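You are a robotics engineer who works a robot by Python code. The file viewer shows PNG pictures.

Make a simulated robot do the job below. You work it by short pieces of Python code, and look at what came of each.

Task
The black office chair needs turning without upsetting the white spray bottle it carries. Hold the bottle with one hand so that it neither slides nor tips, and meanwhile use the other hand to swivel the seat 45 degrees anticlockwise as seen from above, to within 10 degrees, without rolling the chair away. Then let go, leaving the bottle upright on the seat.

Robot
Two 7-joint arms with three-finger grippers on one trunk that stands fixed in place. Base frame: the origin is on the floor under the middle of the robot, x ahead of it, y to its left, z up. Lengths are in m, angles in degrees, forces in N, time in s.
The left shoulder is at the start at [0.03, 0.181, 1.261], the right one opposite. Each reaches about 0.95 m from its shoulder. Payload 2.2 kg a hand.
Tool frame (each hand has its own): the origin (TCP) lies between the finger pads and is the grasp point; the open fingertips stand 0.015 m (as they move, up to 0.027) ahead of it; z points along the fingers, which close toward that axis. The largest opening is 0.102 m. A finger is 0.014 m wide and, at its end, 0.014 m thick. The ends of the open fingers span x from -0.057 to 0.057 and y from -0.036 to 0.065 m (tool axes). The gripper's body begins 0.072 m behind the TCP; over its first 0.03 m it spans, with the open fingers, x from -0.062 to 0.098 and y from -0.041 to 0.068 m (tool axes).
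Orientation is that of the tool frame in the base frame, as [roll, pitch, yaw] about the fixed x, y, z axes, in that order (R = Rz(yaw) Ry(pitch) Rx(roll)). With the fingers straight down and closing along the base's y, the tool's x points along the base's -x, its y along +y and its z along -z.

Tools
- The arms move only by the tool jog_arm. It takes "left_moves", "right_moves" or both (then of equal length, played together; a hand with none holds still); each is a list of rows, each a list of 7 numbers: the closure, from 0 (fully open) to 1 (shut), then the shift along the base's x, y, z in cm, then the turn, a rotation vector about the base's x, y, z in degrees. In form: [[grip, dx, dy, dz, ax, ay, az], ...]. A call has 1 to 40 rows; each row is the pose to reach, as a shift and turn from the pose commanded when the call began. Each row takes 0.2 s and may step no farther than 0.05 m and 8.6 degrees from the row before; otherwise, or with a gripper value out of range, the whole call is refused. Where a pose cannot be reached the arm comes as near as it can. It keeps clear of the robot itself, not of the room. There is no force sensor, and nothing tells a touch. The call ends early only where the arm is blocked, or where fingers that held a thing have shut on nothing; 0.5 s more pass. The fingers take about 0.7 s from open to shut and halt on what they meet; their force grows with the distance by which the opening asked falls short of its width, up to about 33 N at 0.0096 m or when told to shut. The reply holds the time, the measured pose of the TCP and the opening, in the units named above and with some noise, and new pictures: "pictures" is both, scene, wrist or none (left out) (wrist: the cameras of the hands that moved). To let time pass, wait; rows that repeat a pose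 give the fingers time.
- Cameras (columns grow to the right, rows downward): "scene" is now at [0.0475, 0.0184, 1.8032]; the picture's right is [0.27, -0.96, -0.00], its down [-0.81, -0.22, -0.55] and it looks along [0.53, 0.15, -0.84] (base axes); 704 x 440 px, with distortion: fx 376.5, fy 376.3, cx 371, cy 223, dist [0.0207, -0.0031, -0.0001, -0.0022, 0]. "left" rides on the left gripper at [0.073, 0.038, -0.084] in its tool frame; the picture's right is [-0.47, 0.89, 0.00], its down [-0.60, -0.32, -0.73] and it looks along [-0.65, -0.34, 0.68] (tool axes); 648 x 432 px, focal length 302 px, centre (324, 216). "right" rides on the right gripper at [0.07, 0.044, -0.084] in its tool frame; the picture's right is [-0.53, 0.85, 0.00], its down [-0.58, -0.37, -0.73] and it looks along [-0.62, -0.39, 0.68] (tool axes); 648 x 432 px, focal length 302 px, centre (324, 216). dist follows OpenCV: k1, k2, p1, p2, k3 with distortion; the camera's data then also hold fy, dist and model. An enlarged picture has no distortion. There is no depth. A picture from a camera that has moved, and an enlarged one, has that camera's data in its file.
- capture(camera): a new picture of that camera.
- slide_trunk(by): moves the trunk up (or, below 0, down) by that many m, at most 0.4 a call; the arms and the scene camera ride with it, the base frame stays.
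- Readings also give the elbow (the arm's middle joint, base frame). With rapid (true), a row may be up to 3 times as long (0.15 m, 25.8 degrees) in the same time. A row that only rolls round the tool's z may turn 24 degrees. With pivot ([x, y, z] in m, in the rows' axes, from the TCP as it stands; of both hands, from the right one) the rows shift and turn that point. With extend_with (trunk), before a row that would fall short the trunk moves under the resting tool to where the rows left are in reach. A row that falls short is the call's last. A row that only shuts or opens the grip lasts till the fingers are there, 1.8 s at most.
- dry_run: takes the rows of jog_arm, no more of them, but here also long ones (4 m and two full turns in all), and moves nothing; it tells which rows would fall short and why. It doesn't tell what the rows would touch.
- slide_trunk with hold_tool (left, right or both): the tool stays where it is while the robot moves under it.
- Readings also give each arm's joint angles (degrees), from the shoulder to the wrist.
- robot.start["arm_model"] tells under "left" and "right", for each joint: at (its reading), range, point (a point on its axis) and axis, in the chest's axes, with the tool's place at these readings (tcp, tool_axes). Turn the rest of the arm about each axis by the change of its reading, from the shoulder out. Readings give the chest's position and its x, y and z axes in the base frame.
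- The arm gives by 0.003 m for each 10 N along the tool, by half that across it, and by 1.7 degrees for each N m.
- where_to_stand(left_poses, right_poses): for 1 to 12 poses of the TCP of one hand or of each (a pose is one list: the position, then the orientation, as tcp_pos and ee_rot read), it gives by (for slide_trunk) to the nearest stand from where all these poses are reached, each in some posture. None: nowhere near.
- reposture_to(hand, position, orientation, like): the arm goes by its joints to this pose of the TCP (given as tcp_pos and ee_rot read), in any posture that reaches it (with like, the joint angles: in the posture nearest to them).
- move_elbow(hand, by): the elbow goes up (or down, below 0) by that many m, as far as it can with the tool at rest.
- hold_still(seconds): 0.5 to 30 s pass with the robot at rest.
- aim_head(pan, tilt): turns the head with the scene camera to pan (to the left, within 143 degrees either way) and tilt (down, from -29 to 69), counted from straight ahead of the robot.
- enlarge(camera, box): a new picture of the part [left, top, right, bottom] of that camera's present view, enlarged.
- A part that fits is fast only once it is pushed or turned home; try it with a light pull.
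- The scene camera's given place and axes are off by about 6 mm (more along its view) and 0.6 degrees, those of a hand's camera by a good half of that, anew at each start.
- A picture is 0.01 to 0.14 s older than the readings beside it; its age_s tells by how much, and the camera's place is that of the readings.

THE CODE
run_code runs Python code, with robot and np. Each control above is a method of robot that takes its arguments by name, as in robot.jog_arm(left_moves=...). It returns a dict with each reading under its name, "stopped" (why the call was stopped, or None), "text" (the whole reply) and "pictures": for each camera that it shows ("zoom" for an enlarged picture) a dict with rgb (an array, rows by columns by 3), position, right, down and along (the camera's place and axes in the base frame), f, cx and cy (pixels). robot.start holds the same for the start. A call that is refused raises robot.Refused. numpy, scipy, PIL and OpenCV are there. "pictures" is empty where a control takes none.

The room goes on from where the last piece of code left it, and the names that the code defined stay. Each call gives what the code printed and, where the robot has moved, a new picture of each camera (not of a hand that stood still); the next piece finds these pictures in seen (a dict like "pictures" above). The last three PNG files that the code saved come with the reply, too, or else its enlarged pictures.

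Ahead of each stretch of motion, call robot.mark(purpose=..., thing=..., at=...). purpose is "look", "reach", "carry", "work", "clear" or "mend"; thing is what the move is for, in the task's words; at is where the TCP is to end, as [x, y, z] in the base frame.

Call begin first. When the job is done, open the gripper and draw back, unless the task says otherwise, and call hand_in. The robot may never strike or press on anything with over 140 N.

Request:
begin()

```text
The code runs in /workdir/runs/start0.
time_s: 0.0
left_tcp_pos: [0.6707, 0.1939, 1.1853]
left_ee_rot: [-179.9, 0.0, 179.9]
left_gripper_width: 0.0999
left_joint angles: [-3.7, 50.1, -7.1, 66.6, -21.0, 72.7, 10.4]
left_elbow: [0.3292, 0.2425, 1.4824]
right_tcp_pos: [0.4815, -0.399, 1.1396]
right_ee_rot: [-180.0, -0.1, -180.0]
right_gripper_width: 0.0996
right_joint angles: [20.2, 14.2, 12.7, 95.5, -23.7, 52.8, -6.6]
right_elbow: [0.1852, -0.3492, 1.5548]
trunk travel left (down, up): [-0.345, 0.195]
chest position: [0.0052, -0.0013, 1.2586]
chest axes: [[1.0, -0.0002, -0.0035], [0.0002, 1.0, 0.0007], [0.0035, -0.0007, 1.0]]
head pan, tilt: [15.4, 56.5]
at 0 s; pictures: scene, right, left
```

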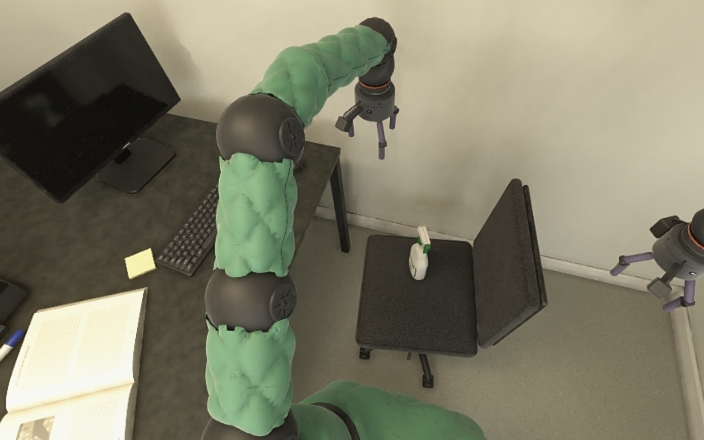

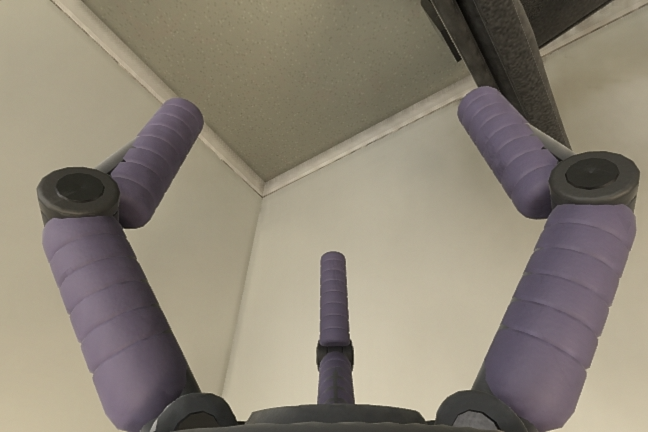

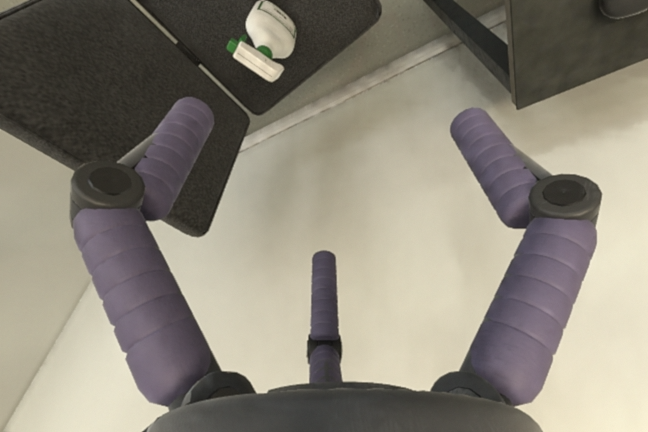

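```python
import json
s=robot.start
print(s.keys())
for k,v in s.items():
    if k not in('pictures',): print(k, v)
for c,p in s['pictures'].items():
    print(c,{k:(v if k!='rgb' else v.shape) for k,v in p.items()})
z=robot.enlarge(camera='scene',box=[335,160,565,400])
print({k:(v if k!='rgb' else v.shape) for k,v in z['pictures']['zoom'].items()})
z2=robot.enlarge(camera='scene',box=[380,215,460,295])
z3=robot.enlarge(camera='left',box=[190,0,340,110])
```

```text
dict_keys(['stopped', 'text', 'time_s', 'left_tcp_pos', 'left_ee_rot', 'left_gripper_width', 'left_joint angles', 'left_elbow', 'right_tcp_pos', 'right_ee_rot', 'right_gripper_width', 'right_joint angles', 'right_elbow', 'trunk travel left (down, up)', 'chest position', 'chest axes', 'head pan, tilt', 'pictures', 'arm_model'])
stopped None
text time_s: 0.0
left_tcp_pos: [0.6707, 0.1939, 1.1853]
left_ee_rot: [-179.9, 0.0, 179.9]
left_gripper_width: 0.0999
left_joint angles: [-3.7, 50.1, -7.1, 66.6, -21.0, 72.7, 10.4]
left_elbow: [0.3292, 0.2425, 1.4824]
right_tcp_pos: [0.4815, -0.399, 1.1396]
right_ee_rot: [-180.0, -0.1, -180.0]
right_gripper_width: 0.0996
right_joint angles: [20.2, 14.2, 12.7, 95.5, -23.7, 52.8, -6.6]
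right_elbow: [0.1852, -0.3492, 1.5548]
trunk travel left (down, up): [-0.345, 0.195]
chest position: [0.0052, -0.0013, 1.2586]
chest axes: [[1.0, -0.0002, -0.0035], [0.0002, 1.0, 0.0007], [0.0035, -0.0007, 1.0]]
head pan, tilt: [15.4, 56.5]
time_s 0.0
left_tcp_pos [0.6707, 0.1939, 1.1853]
left_ee_rot [-179.9, 0.0, 179.9]
left_gripper_width 0.0999
left_joint angles [-3.7, 50.1, -7.1, 66.6, -21.0, 72.7, 10.4]
left_elbow [0.3292, 0.2425, 1.4824]
right_tcp_pos [0.4815, -0.399, 1.1396]
right_ee_rot [-180.0, -0.1, -180.0]
right_gripper_width 0.0996
right_joint angles [20.2, 14.2, 12.7, 95.5, -23.7, 52.8, -6.6]
right_elbow [0.1852, -0.3492, 1.5548]
trunk travel left (down, up) [-0.345, 0.195]
chest position [0.0052, -0.0013, 1.2586]
chest axes [[1.0, -0.0002, -0.0035], [0.0002, 1.0, 0.0007], [0.0035, -0.0007, 1.0]]
head pan, tilt [15.4, 56.5]
arm_model {'left': {'at': [-3.69, 50.12, -7.11, 66.65, -21.01, 72.69, 10.38], 'range': [[-129.0, 129.0], [-84.0, 118.0], [-26.0, 95.0], [2.0, 147.0], [-164.0, 164.0], [-115.0, 115.0], [-172.0, 172.0]], 'point': [[0.0261, 0.1246, -0.156], [0.0255, 0.1821, 0.0013], [0.1685, 0.2147, 0.1177], [0.3233, 0.2434, 0.2259], [0.44, 0.2359, 0.2276], [0.6611, 0.1953, 0.159], [0.6615, 0.1953, 0.089]], 'axis': [[-0.0033, 0.3435, 0.9391], [0.0655, 0.9372, -0.3426], [0.0655, 0.9372, -0.3426], [0.0655, 0.9372, -0.3426], [-0.9408, 0.1724, 0.2918], [0.1804, 0.9836, 0.0004], [-0.0059, 0.0007, 1.0]], 'slides': [False, False, False, False, False, False, False], 'tcp': [0.6624, 0.1952, -0.0695], 'tool_axes': [[-1.0, 0.0003, -0.0059], [0.0003, 1.0, -0.0007], [0.0059, -0.0007, -1.0]]}, 'right': {'at': [20.24, 14.18, 12.69, 95.46, -23.75, 52.8, -6.57], 'range': [[-129.0, 129.0], [-84.0, 118.0], [-26.0, 95.0], [2.0, 147.0], [-164.0, 164.0], [-115.0, 115.0], [-172.0,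 172.0]], 'point': [[0.0261, -0.1231, -0.1558], [0.0255, -0.1804, 0.0016], [0.068, -0.2574, 0.1668], [0.1787, -0.3472, 0.2939], [0.2856, -0.3749, 0.2554], [0.4724, -0.3965, 0.1145], [0.4729, -0.3965, 0.0445]], 'axis': [[0.0033, 0.3423, -0.9396], [0.3448, 0.8816, 0.3223], [0.3448, 0.8816, 0.3223], [0.3448, 0.8816, 0.3223], [0.7949, -0.0916, -0.5998], [0.1146, 0.9934, 0.0001], [0.0061, -0.0006, -1.0]], 'slides': [False, False, False, False, False, False, False], 'tcp': [0.4738, -0.3966, -0.114], 'tool_axes': [[-1.0, 0.0002, -0.0061], [0.0002, 1.0, -0.0006], [0.0061, -0.0006, -1.0]]}}
scene {'position': array([0.0475, 0.0184, 1.8032]), 'right': array([ 0.2656, -0.9641, -0.0016]), 'down': array([-0.8059, -0.2211, -0.5493]), 'along': array([ 0.5292,  0.1472, -0.8357]), 'f': 376.5, 'cx': 371.0, 'cy': 223.0, 'fy': 376.3, 'dist': array([ 0.0207, -0.0031, -0.0001, -0.0022,  0.    ]), 'model': 'radial', 'age_s': 0.042, 'rgb': (440, 704, 3)}
right {'position': array([ 0.411, -0.353,  1.225]), 'right': array([ 5.336e-01,  8.458e-01, -7.000e-04]), 'down': array([ 0.5784, -0.3643,  0.7299]), 'along': array([ 0.6171, -0.3898, -0.6836]), 'f': 301.8, 'cx': 324.0, 'cy': 216.0, 'age_s': 0.037, 'rgb': (432, 648, 3)}
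left {'position': array([0.5973, 0.2314, 1.2684]), 'right': array([4.648e-01, 8.854e-01, 6.000e-04]), 'down': array([ 0.6047, -0.3179,  0.7303]), 'along': array([ 0.6468, -0.339 , -0.6832]), 'f': 301.8, 'cx': 324.0, 'cy': 216.0, 'age_s': 0.045, 'rgb': (432, 648, 3)}
{'position': array([0.0475, 0.0184, 1.8032]), 'right': array([ 0.2656, -0.9641, -0.0016]), 'down': array([-0.8059, -0.2211, -0.5493]), 'along': array([ 0.5292,  0.1472, -0.8357]), 'f': 694.8, 'cx': 206.5, 'cy': 116.1, 'age_s': 0.042, 'rgb': (442, 704, 3)}
at 0 s; pictures: 002_zoom.png, 003_zoom.png, 004_zoom.png
```

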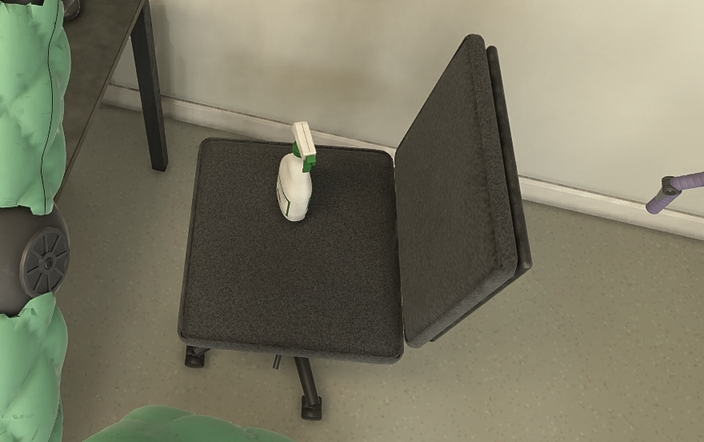

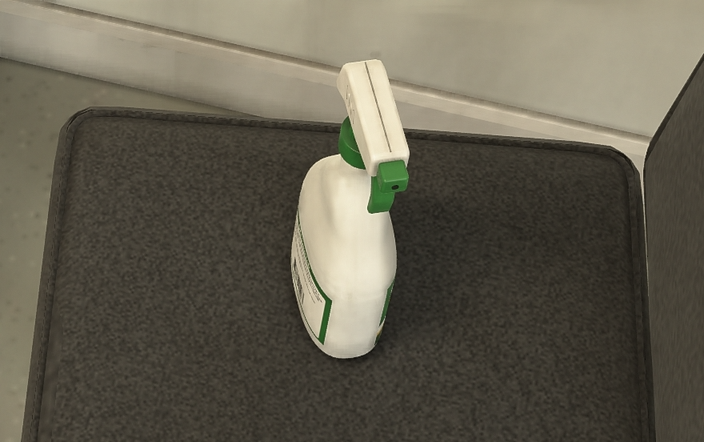

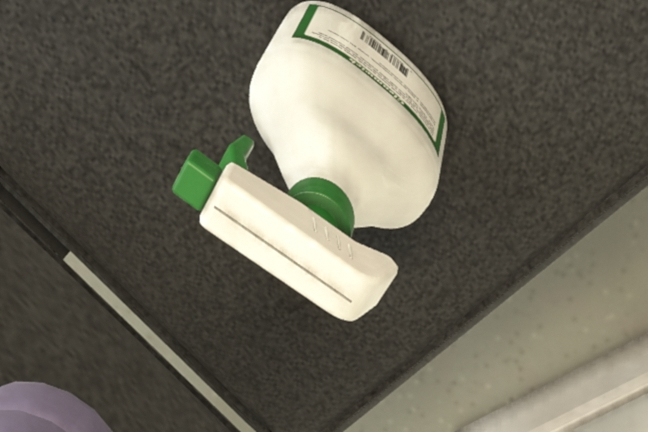

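```python
import cv2
from PIL import Image
from scipy.spatial.transform import Rotation as Ro
Z1=z['pictures']['zoom'];Z2=z2['pictures']['zoom'];Z3=z3['pictures']['zoom']
S0=s['pictures']['scene'];L0=s['pictures']['left'];R0=s['pictures']['right']
def ray(c,u,v):
    fy=c.get('fy',c['f'])
    if 'dist' in c:
        K=np.array([[c['f'],0,c['cx']],[0,fy,c['cy']],[0,0,1]])
        x,y=cv2.undistortPoints(np.array([[[u,v]]],float),K,np.array(c['dist']))[0,0]
    else: x=(u-c['cx'])/c['f'];y=(v-c['cy'])/fy
    d=np.array(c['along'])+x*np.array(c['right'])+y*np.array(c['down'])
    return np.array(c['position'],float),d/np.linalg.norm(d)
def proj(c,P):
    d=np.array(P,float)-c['position']
    x,y,zz=d@c['right'],d@c['down'],d@c['along']
    x/=zz;y/=zz
    if 'dist' in c:
        k1,k2,p1,p2,k3=c['dist'];r=x*x+y*y;q=1+k1*r+k2*r*r+k3*r**3
        x,y=x*q+2*p1*x*y+p2*(r+2*x*x),y*q+p1*(r+2*y*y)+2*p2*x*y
    return np.array([c['cx']+c['f']*x,c['cy']+c.get('fy',c['f'])*y])
def tri(*obs):
    A=np.zeros((3,3));b=np.zeros(3);rs=[]
    for c,u,v in obs:
        o,d=ray(c,u,v);M=np.eye(3)-np.outer(d,d);A+=M;b+=M@o;rs.append((o,M))
    P=np.linalg.solve(A,b)
    return P.round(4),[round(float(np.linalg.norm(M@(P-o))),4) for o,M in rs]
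def onz(c,u,v,zz):
    o,d=ray(c,u,v);return (o+d*(zz-o[2])/d[2]).round(4)
print('groove near',tri((Z2,391,152),(Z3,215,207)))
print('groove far',tri((Z2,366,63),(Z3,352,302)))
print('nozzle top',tri((Z2,393,170),(Z3,188,178)))
ZA=robot.enlarge(camera='left',box=[0,0,400,260])['pictures']['zoom']
ZB=robot.enlarge(camera='right',box=[400,0,648,165])['pictures']['zoom']
ZC=robot.enlarge(camera='scene',box=[340,310,480,400])['pictures']['zoom']
```

```text
groove near (array([0.6956, 0.014 , 0.7291]), [0.0079, 0.0079])
groove far (array([0.7574, 0.0406, 0.7231]), [0.0081, 0.0081])
nozzle top (array([0.6818, 0.0114, 0.7314]), [0.0088, 0.0088])
at 0 s; pictures: 005_zoom.png, 006_zoom.png, 007_zoom.png
```

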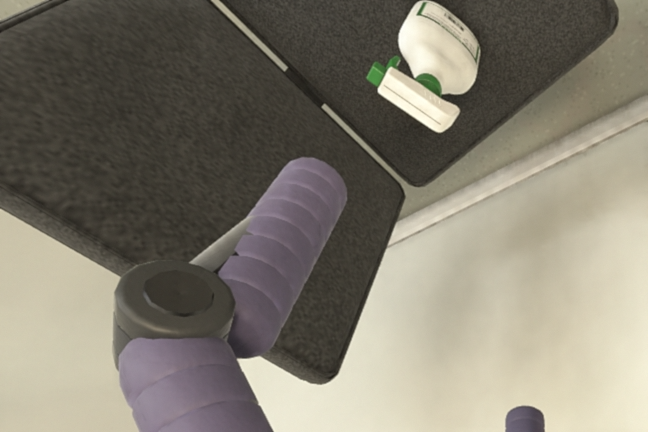

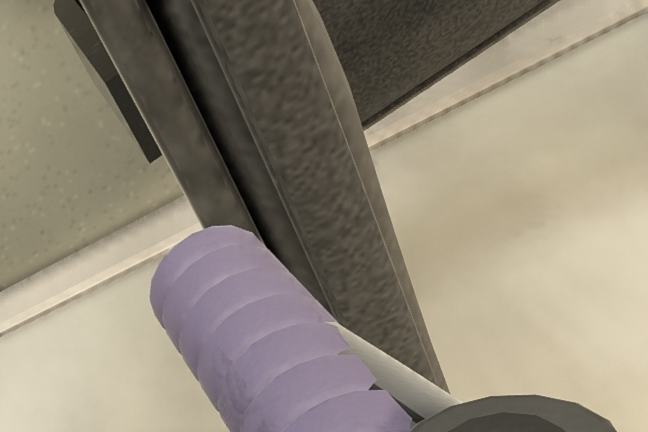

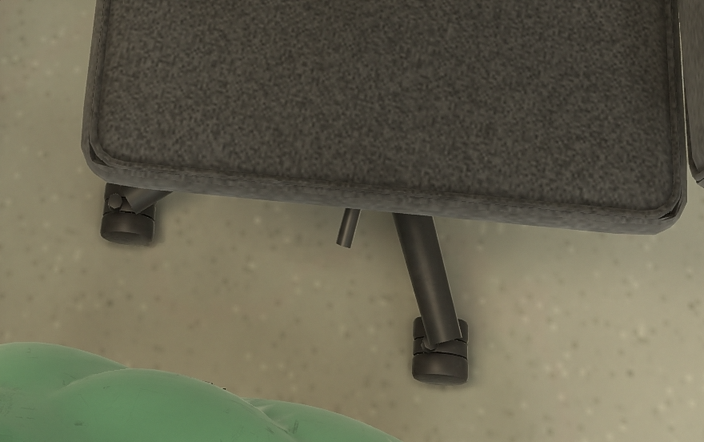

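```python
print('seat far-back corner',tri((Z1,391,152),(ZA,415,185)))
print('seat far-front corner',tri((Z1,203,139),(ZA,616,22)))
print('back top far corner',tri((Z1,472,35),(ZA,328,381)))
for zz in (0.46,0.48,0.5,0.52):
    cs=[onz(Z1,u,v,zz) for u,v in [(200,138),(394,151),(405,358),(179,340)]]
    print(zz,cs,np.mean(cs,0))
    print([np.linalg.norm(cs[i]-cs[(i+1)%4]).round(3) for i in range(4)],[np.degrees(np.arctan2(*(cs[(i+1)%4]-cs[i])[[1,0]])).round(1) for i in range(4)])
    print('bottle base',onz(Z2,349,357,zz))
print('castors',onz(ZC,116,202,0.06),onz(ZC,429,346,0.06),onz(ZC,128,228,0.03),onz(ZC,440,360,0.03))
print('leg',onz(ZC,413,215,0.1),onz(ZC,443,338,0.08))
print('table corner',tri((S0,341,148),(L0,517,108)), 'leg foot',onz(S0,346,252,0))
print('wall base',onz(S0,560,273,0),onz(S0,340,222,0), onz(R0,263,193,0),onz(R0,450,88,0),onz(L0,250,135,0),onz(L0,440,38,0))
ZD=robot.enlarge(camera='scene',box=[460,165,570,365])['pictures']['zoom']
ZE=robot.enlarge(camera='scene',box=[325,85,425,165])['pictures']['zoom']
ZF=robot.enlarge(camera='scene',box=[600,205,704,320])['pictures']['zoom']
```

```text
seat far-back corner (array([ 0.9085, -0.1608,  0.4473]), [0.0147, 0.0147])
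seat far-front corner (array([0.8217, 0.2503, 0.4784]), [0.0082, 0.0082])
back top far corner (array([ 0.911 , -0.2147,  0.8756]), [0.0052, 0.0052])
0.46 [array([0.8369, 0.2534, 0.46  ]), array([ 0.919 , -0.1746,  0.46  ]), array([ 0.4717, -0.2499,  0.46  ]), array([0.391 , 0.1698, 0.46  ])] [ 6.5465e-01 -3.2500e-04  4.6000e-01]
[np.float64(0.436), np.float64(0.454), np.float64(0.427), np.float64(0.454)] [np.float64(-79.1), np.float64(-170.4), np.float64(100.9), np.float64(10.6)]
bottle base [0.694  0.0034 0.46  ]
0.48 [array([0.8252, 0.2499, 0.48  ]), array([ 0.906 , -0.1717,  0.48  ]), array([ 0.4654, -0.2459,  0.48  ]), array([0.3859, 0.1675, 0.48  ])] [ 6.45625e-01 -5.00000e-05  4.80000e-01]
[np.float64(0.429), np.float64(0.447), np.float64(0.421), np.float64(0.447)] [np.float64(-79.2), np.float64(-170.4), np.float64(100.9), np.float64(10.6)]
bottle base [0.6843 0.0036 0.48  ]
0.5 [array([0.8134, 0.2464, 0.5   ]), array([ 0.893 , -0.1688,  0.5   ]), array([ 0.4591, -0.2419,  0.5   ]), array([0.3808, 0.1652, 0.5   ])] [6.36575e-01 2.25000e-04 5.00000e-01]
[np.float64(0.423), np.float64(0.44), np.float64(0.415), np.float64(0.44)] [np.float64(-79.1), np.float64(-170.4), np.float64(100.9), np.float64(10.6)]
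bottle base [0.6747 0.0038 0.5   ]
0.52 [array([0.8016, 0.2429, 0.52  ]), array([ 0.8801, -0.1659,  0.52  ]), array([ 0.4528, -0.2379,  0.52  ]), array([0.3757, 0.163 , 0.52  ])] [6.2755e-01 5.2500e-04 5.2000e-01]
[np.float64(0.416), np.float64(0.433), np.float64(0.408), np.float64(0.433)] [np.float64(-79.1), np.float64(-170.4), np.float64(100.9), np.float64(10.6)]
bottle base [0.6651 0.004  0.52  ]
castors [0.4727 0.1796 0.06  ] [ 0.4266 -0.1207  0.06  ] [0.4603 0.1651 0.03  ] [ 0.4241 -0.1348  0.03  ]
leg [ 0.5223 -0.083   0.1   ] [ 0.4319 -0.1297  0.08  ]
table corner (array([0.8789, 0.3574, 0.9015]), [0.0061, 0.0061]) leg foot [0.9708 0.4171 0.    ]
wall base [ 1.1491 -0.7057  0.    ] [1.1489 0.5094 0.    ] [ 1.182  -1.2364  0.    ] [ 1.1441 -0.2077  0.    ] [ 1.1318 -0.4477  0.    ] [1.1312 0.4464 0.    ]
at 0 s; pictures: 008_zoom.png, 009_zoom.png, 010_zoom.png
```

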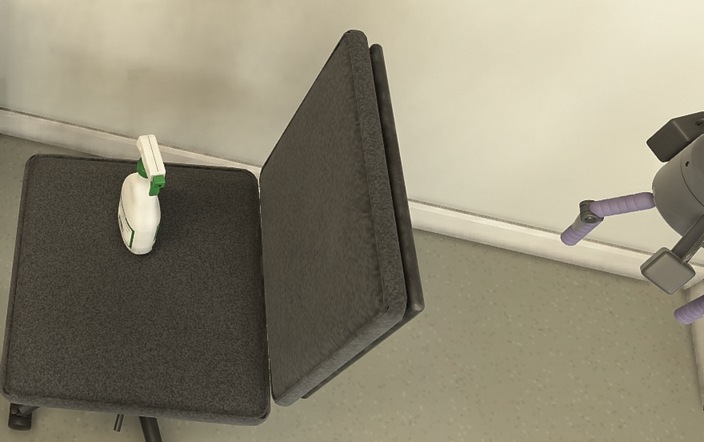

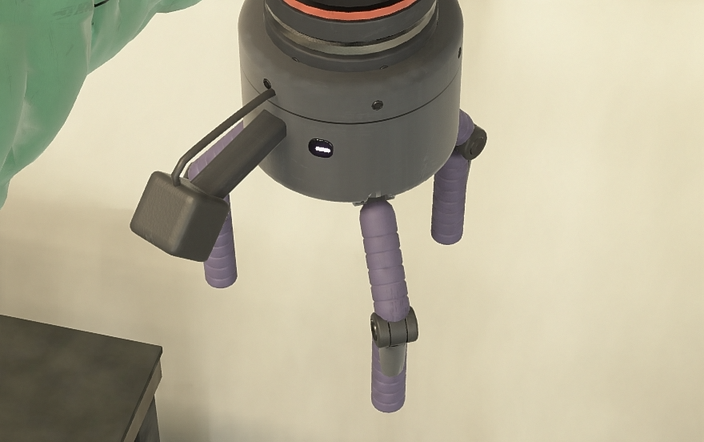

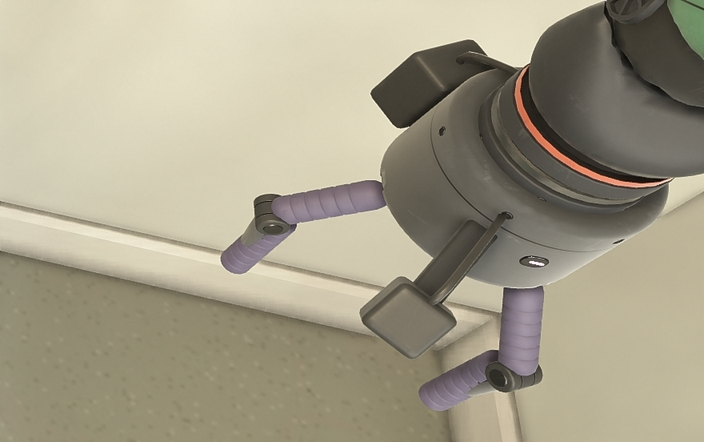

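```python
def plane(c,a,b):
    o,d1=ray(c,*a);_,d2=ray(c,*b);n=np.cross(d1,d2);return o,n/np.linalg.norm(n)
def hit(c,uv,pl):
    o,d=ray(c,*uv);p,n=pl;return (o+d*((p-o)@n)/(d@n)).round(4)
for name,A,B in [('front top',((349,45),(385,300)),((297,0),(440,388))),('cushion rear top',((365,40),(407,300)),((190,0),(335,320))),('shell front',((372,50),(411,300)),((146,0),(262,240))),('shell rear',((383,50),(424,303)),((85,0),(203,225)))]:
    pl=plane(ZB,*B);print(name,[hit(ZD,a,pl) for a in A])
# fingertips for a check of the scene camera
def Rm(e): return Ro.from_euler('xyz',e,degrees=True).as_matrix()
for h,Z in(('left',ZE),('right',ZF)):
    R=Rm(s[h+'_ee_rot']);p=np.array(s[h+'_tcp_pos'])
    for a in (90,210,330):
        q=p+R@np.array([0.057*np.cos(np.radians(a)),0.057*np.sin(np.radians(a)),0.012]);print(h,a,proj(Z,q).round(0))
    print('cam',proj(Z,s['pictures'][h]['position']).round(0), Z['f'])
print(robot.where_to_stand(left_poses=[[0.73,0.02,0.70,180,0,200],[0.69,0.07,0.70,180,0,245]],right_poses=[[0.58,-0.28,0.86,180,0,190],[0.80,-0.25,0.86,180,0,235]])['text'])
print(robot.where_to_stand(left_poses=[[0.73,0.02,0.70,180,0,200],[0.69,0.07,0.70,180,0,245]])['text'])
print(robot.where_to_stand(right_poses=[[0.55,-0.285,0.86,180,0,190],[0.78,-0.275,0.86,180,0,235]])['text'])
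```

```text
front top [array([ 0.8452, -0.201 ,  0.9254]), array([ 0.4864, -0.2632,  0.9255])]
cushion rear top [array([ 0.8628, -0.2222,  0.9222]), array([ 0.4935, -0.2872,  0.9242])]
shell front [array([ 0.8538, -0.2342,  0.9154]), array([ 0.4999, -0.2951,  0.9139])]
shell rear [array([ 0.8598, -0.2493,  0.9131]), array([ 0.5008, -0.3098,  0.9125])]
left 90 [195. 276.]
left 210 [417. 235.]
left 330 [358. 398.]
cam [171. 230.] 2085.1
right 90 [211. 267.]
right 210 [379. 223.]
right 330 [405. 399.]
cam [368. 319.] 1453.3
by: None
by: None
by: None
at 0 s; pictures: scene
```

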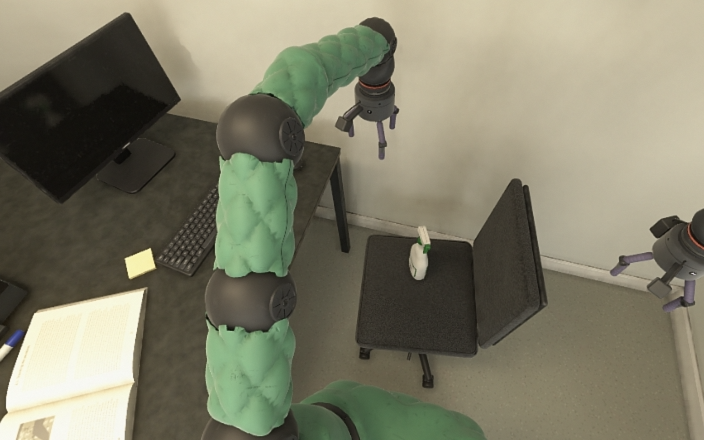

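```python
from scipy.optimize import least_squares
AM=s['arm_model']
def fk(h,q,full=False):
    m=AM[h];R=np.eye(3);t=np.zeros(3);pts=[]
    for i in range(7):
        p=np.array(m['point'][i]);a=np.array(m['axis'][i]);a=a/np.linalg.norm(a)
        pts.append(R@p+t)
        Ri=Ro.from_rotvec(a*np.radians(q[i]-m['at'][i])).as_matrix()
        t=t+R@(p-Ri@p);R=R@Ri
    P=R@np.array(m['tcp'])+t;T=R@np.array(m['tool_axes']).T
    return (P,T,np.array(pts)) if full else (P,T)
CP=np.array(s['chest position']);CA=np.array(s['chest axes']).T
def ik(h,P,T,dz,q0=None):
    m=AM[h];rg=np.array(m['range']);q0=np.array(m['at'] if q0 is None else q0,float)
    Pc=CA.T@(np.array(P)-CP-[0,0,dz]);Tc=CA.T@T
    def f(q):
        p,t=fk(h,q);return np.r_[(p-Pc)*1000,np.degrees(Ro.from_matrix(t@Tc.T).as_rotvec())*3,(q-q0)*0.01]
    r=least_squares(f,np.clip(q0,rg[:,0]+1.1,rg[:,1]-1.1),bounds=(rg[:,0]+1,rg[:,1]-1))
    return r.x,np.linalg.norm(r.fun[:6])
def tool(az,lean,roll=0):
    # fingers down, leaned forward along azimuth az
    return (Ro.from_euler('z',az,degrees=True)*Ro.from_euler('y',-lean,degrees=True)*Ro.from_euler('xyz',[180,0,180],degrees=True)*Ro.from_euler('z',roll,degrees=True)).as_matrix()
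def eul(T): return list(Ro.from_matrix(T).as_euler('xyz',degrees=True))
C=np.array([0.65,0.017,0])
def rotC(P,a,C_=None):
    c=C if C_ is None else C_
    return c+Ro.from_euler('z',a,degrees=True).apply(np.array(P)-c)
print(tool(0,30).round(2))
for lean in (10,20,30,40,50):
    lp=[list(rotC([0.73,0.035,0.70],a))+eul(tool(22+a,lean)) for a in (0,22,45)]
    rp=[list(rotC([0.55,-0.27,0.89],a))+eul(tool(10.5+a,lean)) for a in (0,22,45)]
    print(lean,robot.where_to_stand(left_poses=lp)['text'],robot.where_to_stand(right_poses=rp)['text'],robot.where_to_stand(left_poses=lp,right_poses=rp)['text'])
for dz in (-0.2,-0.3):
  for lean in (0,20,35):
    for a in (0,45):
        q,e=ik('left',rotC([0.73,0.035,0.70],a),tool(22+a,lean),dz);q2,e2=ik('right',rotC([0.55,-0.27,0.89],a),tool(10.5+a,lean),dz)
        print(dz,lean,a,q.round(0),round(e,1),q2.round(0),round(e2,1))
```

```text
[[-0.87  0.    0.5 ]
 [ 0.    1.    0.  ]
 [-0.5   0.   -0.87]]
10 by: -0.3 by: None by: None
20 by: -0.3 by: None by: None
30 by: -0.3 by: None by: None
40 by: -0.3 by: None by: None
50 by: -0.3 by: -0.2 by: -0.2
-0.2 0 0 [ -7. 103. -11.  19. -21.  73.  36.] 0.2 [  7.  26.  15.  89. -26.  50.  -0.] 0.0
-0.2 0 45 [ -4.  79.   0.  51. -25.  54.  86.] 0.0 [  4.  84. -11.  18. -20.  83. -59.] 19.1
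-0.2 20 0 [-10.  76.   9.  52. -50.  40.  68.] 0.0 [ 10.  14.  23. 100. -31.  23.   3.] 0.0
-0.2 20 45 [-10.  76.   9.  51. -50.  55. 109.] 0.0 [  9.  76.  -8.  27.  -2.  73. -66.] 0.0
-0.2 35 0 [-12.  62.  39.  40. -79.  37.  94.] 0.0 [ 14.  -1.  45.  96. -32.   4.   0.] 0.0
-0.2 35 45 [-13.  78.  13.  47. -66.  62. 122.] 0.0 [ 14.  64.  -1.  41.  16.  60. -79.] 0.0
-0.3 0 0 [-10.  85.  -8.  36. -21.  72.  40.] 0.0 [  3.  21.  10.  87. -23.  62.  -3.] 0.0
-0.3 0 45 [ -7.  69.  -1.  57. -23.  60.  86.] 0.0 [  1.  77. -11.  18. -20.  89. -59.] 27.8
-0.3 20 0 [-13.  66.   5.  60. -46.  45.  65.] 0.0 [  6.   9.  16. 101. -23.  35.  -3.] 0.0
-0.3 20 45 [-13.  66.   6.  59. -47.  60. 107.] 0.0 [  7.  75. -11.  18.  -2.  85. -64.] 5.7
-0.3 35 0 [-15.  54.  28.  56. -74.  39.  91.] 0.0 [  9.   2.  20. 110. -22.  14.  -7.] 0.0
-0.3 35 45 [-16.  68.  10.  57. -63.  66. 119.] 0.0 [ 11.  62.  -5.  37.  14.  69. -73.] 0.0
at 0 s; pictures: scene
```

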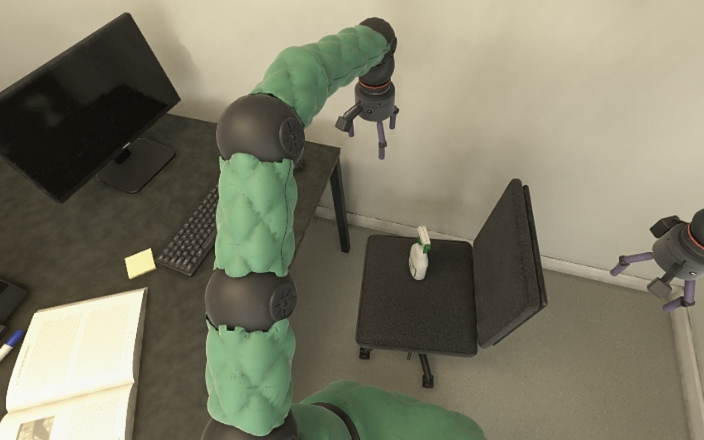

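```python
def fix(c,x):
    d=dict(c);R=Ro.from_rotvec(np.radians(x[:3])).as_matrix()
    B=np.array([c['right'],c['down'],c['along']]).T
    B2=B@R
    d['right'],d['down'],d['along']=B2.T;d['position']=np.array(c['position'])+B@np.array(x[3:6])/1000
    return d
tips={'left':(ZE,[(221,277),(447,234),(388,401)]),'right':(ZF,[(235,261),None,(433,398)])}
pairs=[((Z2,391,152),(Z3,215,207)),((Z2,366,63),(Z3,352,302))]
def res(x):
    xs,xl,xr=x[:6],x[6:12],x[12:18];r=[]
    for h,(Z,uv) in tips.items():
        R=Rm(s[h+'_ee_rot']);p=np.array(s[h+'_tcp_pos'])
        for a,o in zip((90,210,330),uv):
            if o is None: continue
            q=p+R@np.array([0.057*np.cos(np.radians(a)),0.057*np.sin(np.radians(a)),0.011+x[18]/1000])
            r+=list((proj(fix(Z,xs),q)-o)/Z['f']*900/1.5)
    for (a,u,v),(b,u2,v2) in pairs:
        o1,d1=ray(fix(a,xs),u,v);o2,d2=ray(fix(b,xl),u2,v2);n=np.cross(d1,d2);r.append((o1-o2)@n/np.linalg.norm(n)*1000/1.5)
    r+=list(xs[:3]/0.5)+list(xs[3:]/5)+list(xl[:3]/0.25)+list(xl[3:]/2.5)+list(xr[:3]/0.25)+list(xr[3:]/2.5)+[x[18]/2]
    return np.array(r)
o=least_squares(res,np.zeros(19));print(o.x.round(2),o.fun.round(1))
XS,XL=o.x[:6],o.x[6:12]
fs=lambda c:fix(c,XS);fl=lambda c:fix(c,XL)
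print('groove near',tri((fs(Z2),391,152),(fl(Z3),215,207)))
print('groove far',tri((fs(Z2),366,63),(fl(Z3),352,302)))
print('seat far-back corner',tri((fs(Z1),391,152),(fl(ZA),415,185)))
print('seat far-front corner',tri((fs(Z1),203,139),(fl(ZA),616,22)))
print('back top far corner',tri((fs(Z1),472,35),(fl(ZA),328,381)))
for zz in (0.46,0.48):
    cs=[onz(fs(Z1),u,v,zz) for u,v in [(200,138),(394,151),(405,358),(179,340)]]
    print(zz,cs,np.mean(cs,0))
    print([np.linalg.norm(cs[i]-cs[(i+1)%4]).round(3) for i in range(4)],[np.degrees(np.arctan2(*(cs[(i+1)%4]-cs[i])[[1,0]])).round(1) for i in range(4)])
print('castors',onz(fs(ZC),116,202,0.06),onz(fs(ZC),429,346,0.06))
for name,A,B in [('front top',((349,45),(385,300)),((297,0),(440,388))),('cushion rear top',((365,40),(407,300)),((190,0),(335,320))),('shell front',((372,50),(411,300)),((146,0),(262,240))),('shell rear',((383,50),(424,303)),((85,0),(203,225)))]:
    pl=plane(ZB,*B);print(name,[hit(fs(ZD),a,pl) for a in A])
for dz in (-0.22,-0.3):
  for lean in (70,80,90):
    q=None
    for a in (-1,0,15,30,45):
        P=rotC([0.49,-0.26,0.83],max(a,0));T=tool(10.5+max(a,0),lean)
        if a<0:P=P-0.08*T[:,2]
        q,e=ik('right',P,T,dz,q)
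        print(dz,lean,a,q.round(0),round(e,1))
```

```text
[-0.06 -0.61  0.2  -3.21 -0.68 -3.17 -0.08 -0.02 -0.02 -0.2   0.69  0.27
  0.    0.    0.    0.    0.    0.    0.69] [ 0.6  0.1 -0.7  0.3 -0.4 -1.   0.5  1.2 -0.2 -0.7  0.1 -0.3 -0.1 -1.2
  0.4 -0.6 -0.1 -0.6 -0.3 -0.1 -0.1 -0.1  0.3  0.1  0.   0.   0.   0.
  0.   0.   0.3]
groove near (array([0.6894, 0.024 , 0.7407]), [0.0001, 0.0001])
groove far (array([0.7486, 0.0508, 0.738 ]), [0.0002, 0.0002])
seat far-back corner (array([ 0.8942, -0.1445,  0.4704]), [0.0056, 0.0056])
seat far-front corner (array([0.8168, 0.2586, 0.4841]), [0.0026, 0.0026])
back top far corner (array([ 0.8966, -0.1974,  0.8893]), [0.001, 0.001])
0.46 [array([0.8303, 0.2725, 0.46  ]), array([ 0.9108, -0.1553,  0.46  ]), array([ 0.4649, -0.2321,  0.46  ]), array([0.3841, 0.1875, 0.46  ])] [0.647525 0.01815  0.46    ]
[np.float64(0.435), np.float64(0.452), np.float64(0.427), np.float64(0.454)] [np.float64(-79.3), np.float64(-170.2), np.float64(100.9), np.float64(10.8)]
0.48 [array([0.8187, 0.2688, 0.48  ]), array([ 0.898 , -0.1527,  0.48  ]), array([ 0.4586, -0.2283,  0.48  ]), array([0.3791, 0.185 , 0.48  ])] [0.6386 0.0182 0.48  ]
[np.float64(0.429), np.float64(0.446), np.float64(0.421), np.float64(0.448)] [np.float64(-79.3), np.float64(-170.2), np.float64(100.9), np.float64(10.8)]
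castors [0.4641 0.2015 0.06  ] [ 0.4182 -0.0993  0.06  ]
front top [array([ 0.8603, -0.1922,  0.9011]), array([ 0.4919, -0.2566,  0.9034])]
cushion rear top [array([ 0.8806, -0.2144,  0.895 ]), array([ 0.5004, -0.2818,  0.8997])]
shell front [array([ 0.8724, -0.227 ,  0.8868]), array([ 0.5075, -0.2902,  0.8878])]
shell rear [array([ 0.8803, -0.243 ,  0.8824]), array([ 0.5093, -0.3058,  0.8846])]
-0.22 70 -1 [ 42.  -2.  49. 126. -47. -63. -16.] 0.0
-0.22 70 0 [ 32.   8.  49. 114. -37. -61. -16.] 0.0
-0.22 70 15 [ 35.  21.  36. 100. -65. -50.   4.] 0.0
-0.22 70 30 [ 32.  37.  22.  82. -94. -50.  30.] 0.0
-0.22 70 45 [  28.   60.    8.   55. -117.  -62.   54.] 0.0
-0.22 80 -1 [ 48.   7.  54. 120. -55. -77. -20.] 0.0
-0.22 80 0 [ 36.  14.  52. 110. -43. -74. -17.] 0.0
-0.22 80 15 [ 37.  24.  40.  96. -66. -62.   1.] 0.0
-0.22 80 30 [ 35.  40.  27.  77. -89. -61.  24.] 0.0
-0.22 80 45 [  30.   63.   11.   50. -109.  -70.   49.] 0.0
-0.22 90 -1 [ 52.  17.  56. 112. -62. -89. -24.] 0.0
-0.22 90 0 [ 38.  21.  53. 105. -48. -86. -19.] 0.0
-0.22 90 15 [ 39.  29.  41.  91. -67. -74.  -1.] 0.0
-0.22 90 30 [ 36.  44.  28.  72. -85. -71.  21.] 0.0
-0.22 90 45 [  32.   68.   11.   45. -101.  -77.   46.] 0.0
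-0.3 70 -1 [ 37. -13.  37. 137. -47. -54.  -7.] 0.0
-0.3 70 0 [ 27.  -2.  40. 124. -35. -53. -11.] 0.0
-0.3 70 15 [ 31.  13.  27. 109. -68. -46.  11.] 0.0
-0.3 70 30 [ 30.  31.  16.  89. -97. -49.  37.] 0.0
-0.3 70 45 [  26.   53.    4.   62. -118.  -62.   59.] 0.0
-0.3 80 -1 [ 43.  -7.  46. 131. -52. -71. -12.] 0.0
-0.3 80 0 [ 31.   1.  46. 121. -40. -68. -12.] 0.0
-0.3 80 15 [ 34.  14.  34. 104. -66. -58.   7.] 0.0
-0.3 80 30 [ 32.  31.  23.  84. -90. -59.  30.] 0.0
-0.3 80 45 [  28.   54.    9.   57. -109.  -69.   53.] 0.0
-0.3 90 -1 [ 48.   1.  52. 124. -58. -85. -18.] 0.0
-0.3 90 0 [ 34.   7.  50. 116. -44. -81. -14.] 0.0
-0.3 90 15 [ 36.  18.  39. 100. -66. -70.   4.] 0.0
-0.3 90 30 [ 34.  34.  27.  80. -85. -69.  25.] 0.0
-0.3 90 45 [  30.   57.   12.   53. -101.  -76.   48.] 0.0
at 0 s; pictures: none, as the robot has not moved
```

```python
C=np.array([0.645,0.019,0]);az=10.75
U=np.array([np.cos(np.radians(az)),np.sin(np.radians(az)),0]);V=np.array([-U[1],U[0],0]);EZ=np.array([0,0,1.])
def uvz(P):d=np.array(P)-C;return np.array([d@U,d@V,d[2]]).round(4)
def W(u,v,zz):return C+u*U+v*V+zz*EZ
for uu in (-0.21,-0.22):
    pl=(W(uu,0,0),U)
    print(uu,[uvz(hit(fs(ZD),a,pl)) for a in [(277,398),(385,312),(290,405),(403,322),(303,400),(421,314)]])
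print(uvz([0.8966,-0.1974,0.8893]),uvz([0.4919,-0.2566,0.9034]),uvz([0.5093,-0.3058,0.8846]))
def rows_from(poses,P0,T0,g):
    g=np.broadcast_to(g,len(poses))
    return [[float(gi)]+list(map(float,(P-P0)*100))+list(map(float,np.degrees(Ro.from_matrix(T@T0.T).as_rotvec()))) for gi,(P,T) in zip(g,poses)]
def ease(n):
    t=np.arange(1,n+1)/n;return 0.5*t+0.5*(t*t*(3-2*t))
def line(P0,T0,P1,T1,n,e=None):
    rv=Ro.from_matrix(T1@T0.T).as_rotvec()
    return [(P0+(P1-P0)*k,Ro.from_rotvec(rv*k).as_matrix()@T0) for k in (ease(n) if e is None else e)]
DZ=-0.28
rec=9
TR=Ro.from_rotvec(U*np.radians(rec)).as_matrix()@tool(az,80);print(TR.round(2))
GR=W(-0.195,-0.257,0.81);PR=GR-0.09*TR[:,2]
TL=tool(24.4,12);GL=np.array([0.719,0.0374,0.722])-0.0063*TL[:,1];PL=GL-0.085*TL[:,2]
print(PR,PL)
cur={h:(np.array(s[h+'_tcp_pos']),Rm(s[h+'_ee_rot'])) for h in('left','right')}
qR,e=ik('right',PR,TR,DZ);print(qR.round(0),e)
n=14
q0=np.array(AM['right']['at'])
pr=[]
for k in ease(n):
    p,t=fk('right',q0+(qR-q0)*k);pr.append((CP+CA@p,Ro.from_matrix(CA@t).as_matrix()))
print(np.array([p for p,_ in pr]).round(3))
lm=rows_from(line(*cur['left'],PL-DZ*EZ,TL,n),*cur['left'],0)
rm=rows_from(pr,*cur['right'],0)
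rm2=rows_from(line(*cur['right'],PR-DZ*EZ,TR,n),*cur['right'],0)
print(np.round(rm,1));print(np.round(rm2,1))
print(robot.dry_run(left_moves=lm,right_moves=rm)['text'])
print(robot.dry_run(left_moves=lm,right_moves=rm2)['text'])
```

```text
-0.21 [array([-0.21  , -0.2077,  0.5219]), array([-0.21  , -0.2461,  0.8883]), array([-0.2101, -0.2346,  0.4908]), array([-0.21  , -0.2754,  0.8623]), array([-0.21  , -0.2463,  0.5224]), array([-0.21  , -0.2856,  0.8903])]
-0.22 [array([-0.22  , -0.1992,  0.5558]), array([-0.22  , -0.2365,  0.9125]), array([-0.22  , -0.2254,  0.5256]), array([-0.22  , -0.2651,  0.8872]), array([-0.22  , -0.2368,  0.5563]), array([-0.22  , -0.2751,  0.9145])]
[ 0.2068 -0.2595  0.8893] [-0.2018 -0.2422  0.9034] [-0.1939 -0.2938  0.8846]
[[-0.2  -0.18  0.96]
 [ 0.12  0.97  0.21]
 [-0.97  0.16 -0.17]]
[ 0.41473764 -0.28879597  0.82543593] [0.70550851 0.02436211 0.80514255]
[ 48.   4.  44. 127. -58. -73.  -6.] 0.00636822679469954
[[ 0.481 -0.404  1.128]
 [ 0.485 -0.41   1.11 ]
 [ 0.487 -0.415  1.09 ]
 [ 0.489 -0.417  1.072]
 [ 0.489 -0.415  1.055]
 [ 0.488 -0.407  1.043]
 [ 0.484 -0.395  1.035]
 [ 0.478 -0.378  1.033]
 [ 0.469 -0.359  1.038]
 [ 0.459 -0.34   1.047]
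 [ 0.447 -0.322  1.061]
 [ 0.435 -0.308  1.077]
 [ 0.424 -0.296  1.092]
 [ 0.415 -0.289  1.105]]
[[  0.   -0.   -0.5  -1.2  -0.9  -3.1   0.5]
 [  0.    0.3  -1.1  -3.   -2.   -6.9   1.3]
 [  0.    0.6  -1.6  -4.9  -2.9 -11.6   2.4]
 [  0.    0.8  -1.8  -6.8  -3.4 -16.9   3.7]
 [  0.    0.8  -1.6  -8.4  -3.4 -22.8   5.2]
 [  0.    0.6  -0.8  -9.7  -2.8 -29.3   6.7]
 [  0.    0.2   0.4 -10.5  -1.4 -36.1   7.9]
 [  0.   -0.4   2.1 -10.6   0.5 -43.2   8.7]
 [  0.   -1.3   4.  -10.2   3.  -50.3   8.9]
 [  0.   -2.3   5.9  -9.2   5.7 -57.3   8.5]
 [  0.   -3.5   7.7  -7.9   8.5 -63.9   7.4]
 [  0.   -4.6   9.1  -6.3  11.1 -69.8   5.9]
 [  0.   -5.7  10.3  -4.7  13.2 -74.9   4.2]
 [  0.   -6.7  11.   -3.4  14.9 -78.8   2.6]]
[[  0.   -0.3   0.5  -0.1   0.6  -3.4   0.1]
 [  0.   -0.7   1.1  -0.3   1.5  -7.8   0.3]
 [  0.   -1.1   1.8  -0.6   2.5 -13.1   0.4]
 [  0.   -1.6   2.7  -0.8   3.6 -19.1   0.6]
 [  0.   -2.2   3.6  -1.1   4.8 -25.6   0.9]
 [  0.   -2.7   4.5  -1.4   6.1 -32.4   1.1]
 [  0.   -3.3   5.5  -1.7   7.5 -39.4   1.3]
 [  0.   -3.9   6.5  -2.    8.8 -46.4   1.6]
 [  0.   -4.5   7.4  -2.3  10.1 -53.3   1.8]
 [  0.   -5.1   8.4  -2.6  11.3 -59.8   2. ]
 [  0.   -5.6   9.2  -2.8  12.4 -65.7   2.2]
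 [  0.   -6.    9.9  -3.1  13.4 -71.    2.4]
 [  0.   -6.4  10.5  -3.3  14.3 -75.4   2.5]
 [  0.   -6.7  11.   -3.4  14.9 -78.8   2.6]]
every row is in reach
every row is in reach
at 0 s; pictures: scene
```

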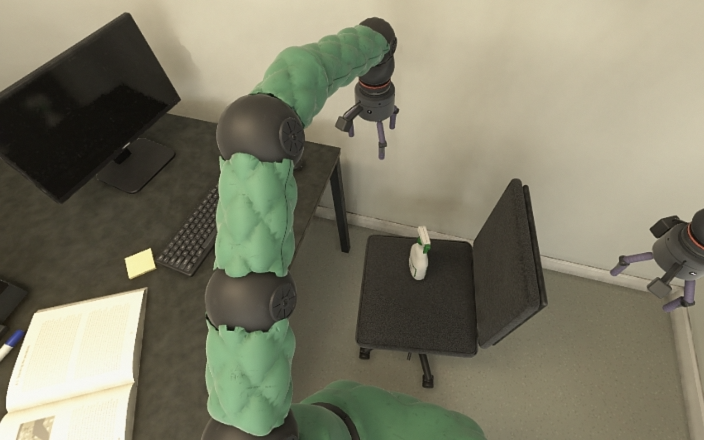

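```python
rec=7
TR=Ro.from_rotvec(U*np.radians(rec)).as_matrix()@tool(az,80)
GR=W(-0.195,-0.259,0.81);PR=GR-0.085*TR[:,2]
pr2=line(*cur['right'],PR-DZ*EZ,TR,n);pl2=line(*cur['left'],PL-DZ*EZ,TL,n)
q=None
for P,T in pr2:
    q,e=ik('right',P,T,0,q);print(q.round(0),round(e,1))
def arc(P,T,angs,C_=None):return [(rotC(P,a,C_),Ro.from_euler('z',a,degrees=True).as_matrix()@T) for a in angs]
fullL=pl2+[(P-DZ*EZ,T) for P,T in line(PL,TL,GL,TL,3)+arc(GL,TL,np.arange(5,51,5))]
fullR=pr2+[(P-DZ*EZ,T) for P,T in line(PR,TR,GR,TR,3)+arc(GR,TR,np.arange(5,51,5))]
print(robot.dry_run(left_moves=rows_from(fullL,*cur['left'],0),right_moves=rows_from(fullR,*cur['right'],0))['text'])
print(robot.where_to_stand(left_poses=[list(P)+eul(T) for P,T in arc(GL,TL,[0,22,48])],right_poses=[list(P)+eul(T) for P,T in arc(GR,TR,[0,22,48])+[(PR,TR)]])['text'])
```

```text
[ 21.  13.  14.  98. -23.  48.  -7.] 0.0
[ 22.   9.  15. 101. -22.  42.  -9.] 0.0
[ 23.   6.  16. 106. -19.  34. -11.] 0.0
[ 24.   3.  18. 110. -15.  26. -16.] 0.0
[ 26.  -0.  19. 115.  -5.  16. -28.] 0.0
[ 28. -12.  37. 110.  23.  12. -57.] 0.0
[ 31. -32.  65.  97.  47.  15. -83.] 0.0
[ 34. -48.  84.  91.  63.  21. -99.] 0.0
[  37.  -57.   94.   90.   79.   26. -116.] 0.0
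[  40.  -56.   94.   94.   96.   33. -135.] 0.0
[  43.  -54.   94.   97.  105.   41. -147.] 0.0
[  45.  -50.   94.   98.  110.   49. -156.] 0.0
[  46.  -46.   94.   98.  113.   56. -161.] 0.0
[  48.  -42.   94.   98.  114.   62. -165.] 0.0
every row is in reach
by: None
at 0 s; pictures: scene
```

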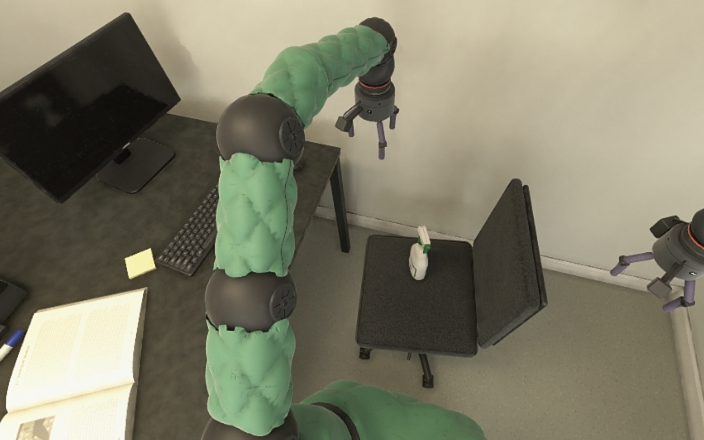

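```python
for a in (0,22,45,48):
    (P,T),=arc(GL,TL,[a]);(P2,T2),=arc(GR,TR,[a])
    print(a,robot.where_to_stand(left_poses=[list(P)+eul(T)])['text'],robot.where_to_stand(right_poses=[list(P2)+eul(T2)])['text'],robot.where_to_stand(left_poses=[list(P)+eul(T)],right_poses=[list(P2)+eul(T2)])['text'])
print(robot.where_to_stand(right_poses=[list(PR)+eul(TR)])['text'],robot.where_to_stand(left_poses=[list(GL)+eul(TL)],right_poses=[list(PR)+eul(TR)])['text'])
qR,e=ik('right',PR,TR,DZ,[48,4,44,127,-58,-73,-6]);print(qR.round(0),e)
pr=[]
for k in ease(n):
    p,t=fk('right',q0+(qR-q0)*k);pr.append((CP+CA@p,Ro.from_matrix(CA@t).as_matrix()))
pr[-1]=(PR-DZ*EZ,TR)
q=None
for P,T in pr:
    q,e=ik('right',P,T,0,q);print(q.round(0),round(e,1),(CP+fk('right',q,True)[2][3]).round(2))
fullR=pr+fullR[n:]
print(robot.dry_run(left_moves=rows_from(fullL,*cur['left'],0),right_moves=rows_from(fullR,*cur['right'],0)))
```

```text
0 by: -0.3 by: 0.0 by: -0.3
22 by: -0.3 by: -0.1 by: -0.3
45 by: -0.3 by: -0.3 by: -0.3
48 by: -0.3 by: None by: None
by: 0.0 by: -0.3
[ 48.   4.  44. 126. -57. -73.  -8.] 0.00015638307848877102
[ 21.  14.  14.  97. -25.  47.  -7.] 0.0 [ 0.18 -0.35  1.55]
[ 23.  13.  16.  99. -27.  40.  -7.] 0.0 [ 0.18 -0.35  1.55]
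[ 25.  13.  18. 101. -29.  32.  -7.] 0.0 [ 0.18 -0.36  1.54]
[ 27.  12.  20. 103. -32.  22.  -7.] 0.0 [ 0.18 -0.36  1.54]
[ 29.  10.  24. 105. -34.  12.  -7.] 0.0 [ 0.18 -0.37  1.53]
[ 31.  10.  26. 108. -36.   1.  -9.] 0.0 [ 0.18 -0.37  1.53]
[ 34.  10.  27. 112. -39. -10.  -8.] 0.0 [ 0.17 -0.38  1.52]
[ 36.   9.  29. 115. -42. -22.  -8.] 0.0 [ 0.17 -0.39  1.51]
[ 39.   9.  32. 118. -45. -33.  -8.] 0.0 [ 0.17 -0.39  1.51]
[ 41.   8.  34. 120. -48. -43.  -8.] 0.0 [ 0.17 -0.39  1.5 ]
[ 43.   7.  36. 123. -51. -53.  -8.] 0.0 [ 0.16 -0.4   1.5 ]
[ 45.   7.  38. 125. -53. -61.  -9.] 0.0 [ 0.16 -0.4   1.49]
[ 46.   6.  40. 126. -55. -68.  -9.] 0.0 [ 0.16 -0.4   1.49]
[ 48.   6.  42. 128. -57. -74.  -9.] 0.0 [ 0.15 -0.41  1.48]
{'stopped': None, 'text': 'every row is in reach', 'every row is in reach': '', 'pictures': {}}
at 0 s; pictures: scene
```

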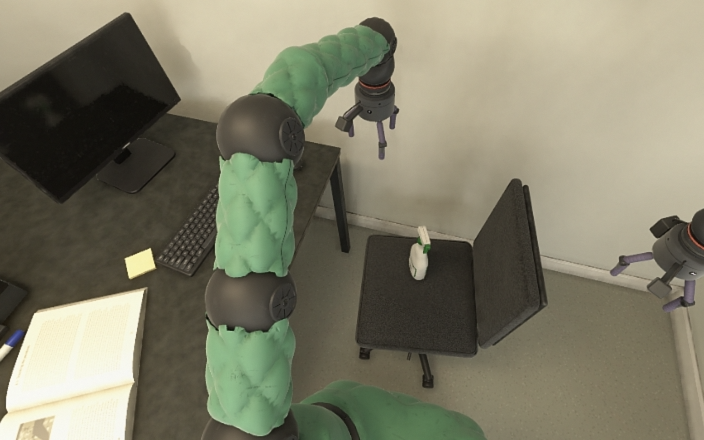

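```python
robot.mark(purpose='reach',thing='white spray bottle (left hand) and backrest of the black office chair (right hand)',at=[float(x) for x in PL-DZ*EZ])
r1=robot.jog_arm(left_moves=rows_from(pl2,*cur['left'],0),right_moves=rows_from(pr,*cur['right'],0),pictures='both')
print(r1['text'])
```

```text
time_s: 4.2
left_tcp_pos: [0.7046, 0.025, 1.0858]
left_ee_rot: [179.7, 12.0, -155.3]
left_gripper_width: 0.0999
left_joint angles: [-16.2, 60.8, 0.0, 63.1, -33.0, 56.6, 57.6]
left_elbow: [0.3607, 0.1427, 1.4336]
right_tcp_pos: [0.4201, -0.2866, 1.1068]
right_ee_rot: [145.0, 77.7, 156.3]
right_gripper_width: 0.0996
right_joint angles: [47.3, 6.8, 39.1, 130.1, -55.8, -74.3, -9.7]
right_elbow: [0.1542, -0.4076, 1.489]
left joints allow a turn about the tool's z of: [230.0, -110.0]
right joints allow a turn about the tool's z of: [180.0, -180.0]
trunk travel left (down, up): [-0.345, 0.195]
chest position: [0.0035, -0.0015, 1.2603]
chest axes: [[1.0, 0.0, -0.003], [0.0, 1.0, 0.0012], [0.003, -0.0012, 1.0]]
head pan, tilt: [15.4, 56.5]
at 4 s; pictures: scene, right, left
```

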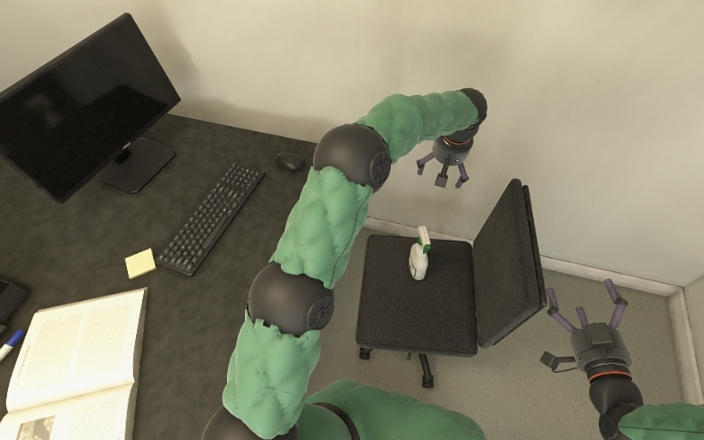

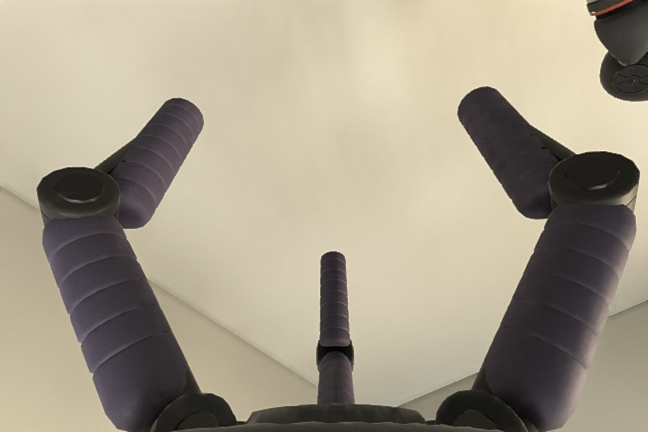

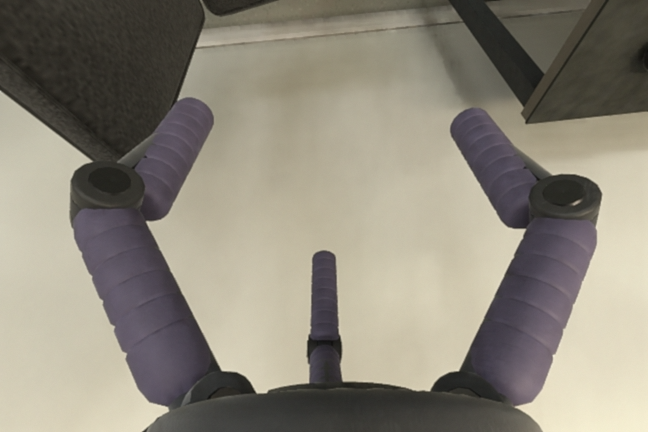

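```python
S1=r1['pictures']['scene'];L1=r1['pictures']['left']
Y1=robot.enlarge(camera='scene',box=[345,215,495,395])['pictures']['zoom']
Y2=robot.enlarge(camera='scene',box=[525,265,645,385])['pictures']['zoom']
Y3=robot.enlarge(camera='scene',box=[405,130,485,195])['pictures']['zoom']
robot.mark(purpose='reach',thing='white spray bottle (left hand) and backrest of the black office chair (right hand)',at=[float(x) for x in PL])
r2=robot.slide_trunk(by=DZ);print(r2['text'])
```

```text
time_s: 8.0
left_tcp_pos: [0.7034, 0.0257, 0.8056]
left_ee_rot: [179.7, 12.0, -155.3]
left_gripper_width: 0.0999
left_joint angles: [-16.2, 64.2, -6.9, 66.6, -33.0, 56.6, 57.6]
left_elbow: [0.3644, 0.1441, 1.1555]
right_tcp_pos: [0.4195, -0.2865, 0.8277]
right_ee_rot: [145.0, 77.7, 156.2]
right_gripper_width: 0.0996
right_joint angles: [47.2, 7.4, 38.1, 130.7, -55.8, -74.4, -9.9]
right_elbow: [0.1541, -0.4067, 1.2085]
trunk travel left (down, up): [-0.065, 0.475]
chest position: [0.003, -0.0011, 0.9788]
chest axes: [[1.0, 0.0, -0.0031], [0.0, 1.0, 0.0013], [0.0031, -0.0013, 1.0]]
head pan, tilt: [15.4, 56.5]
at 8 s; pictures: scene, right, left, 055_zoom.png, 056_zoom.png, 057_zoom.png
```

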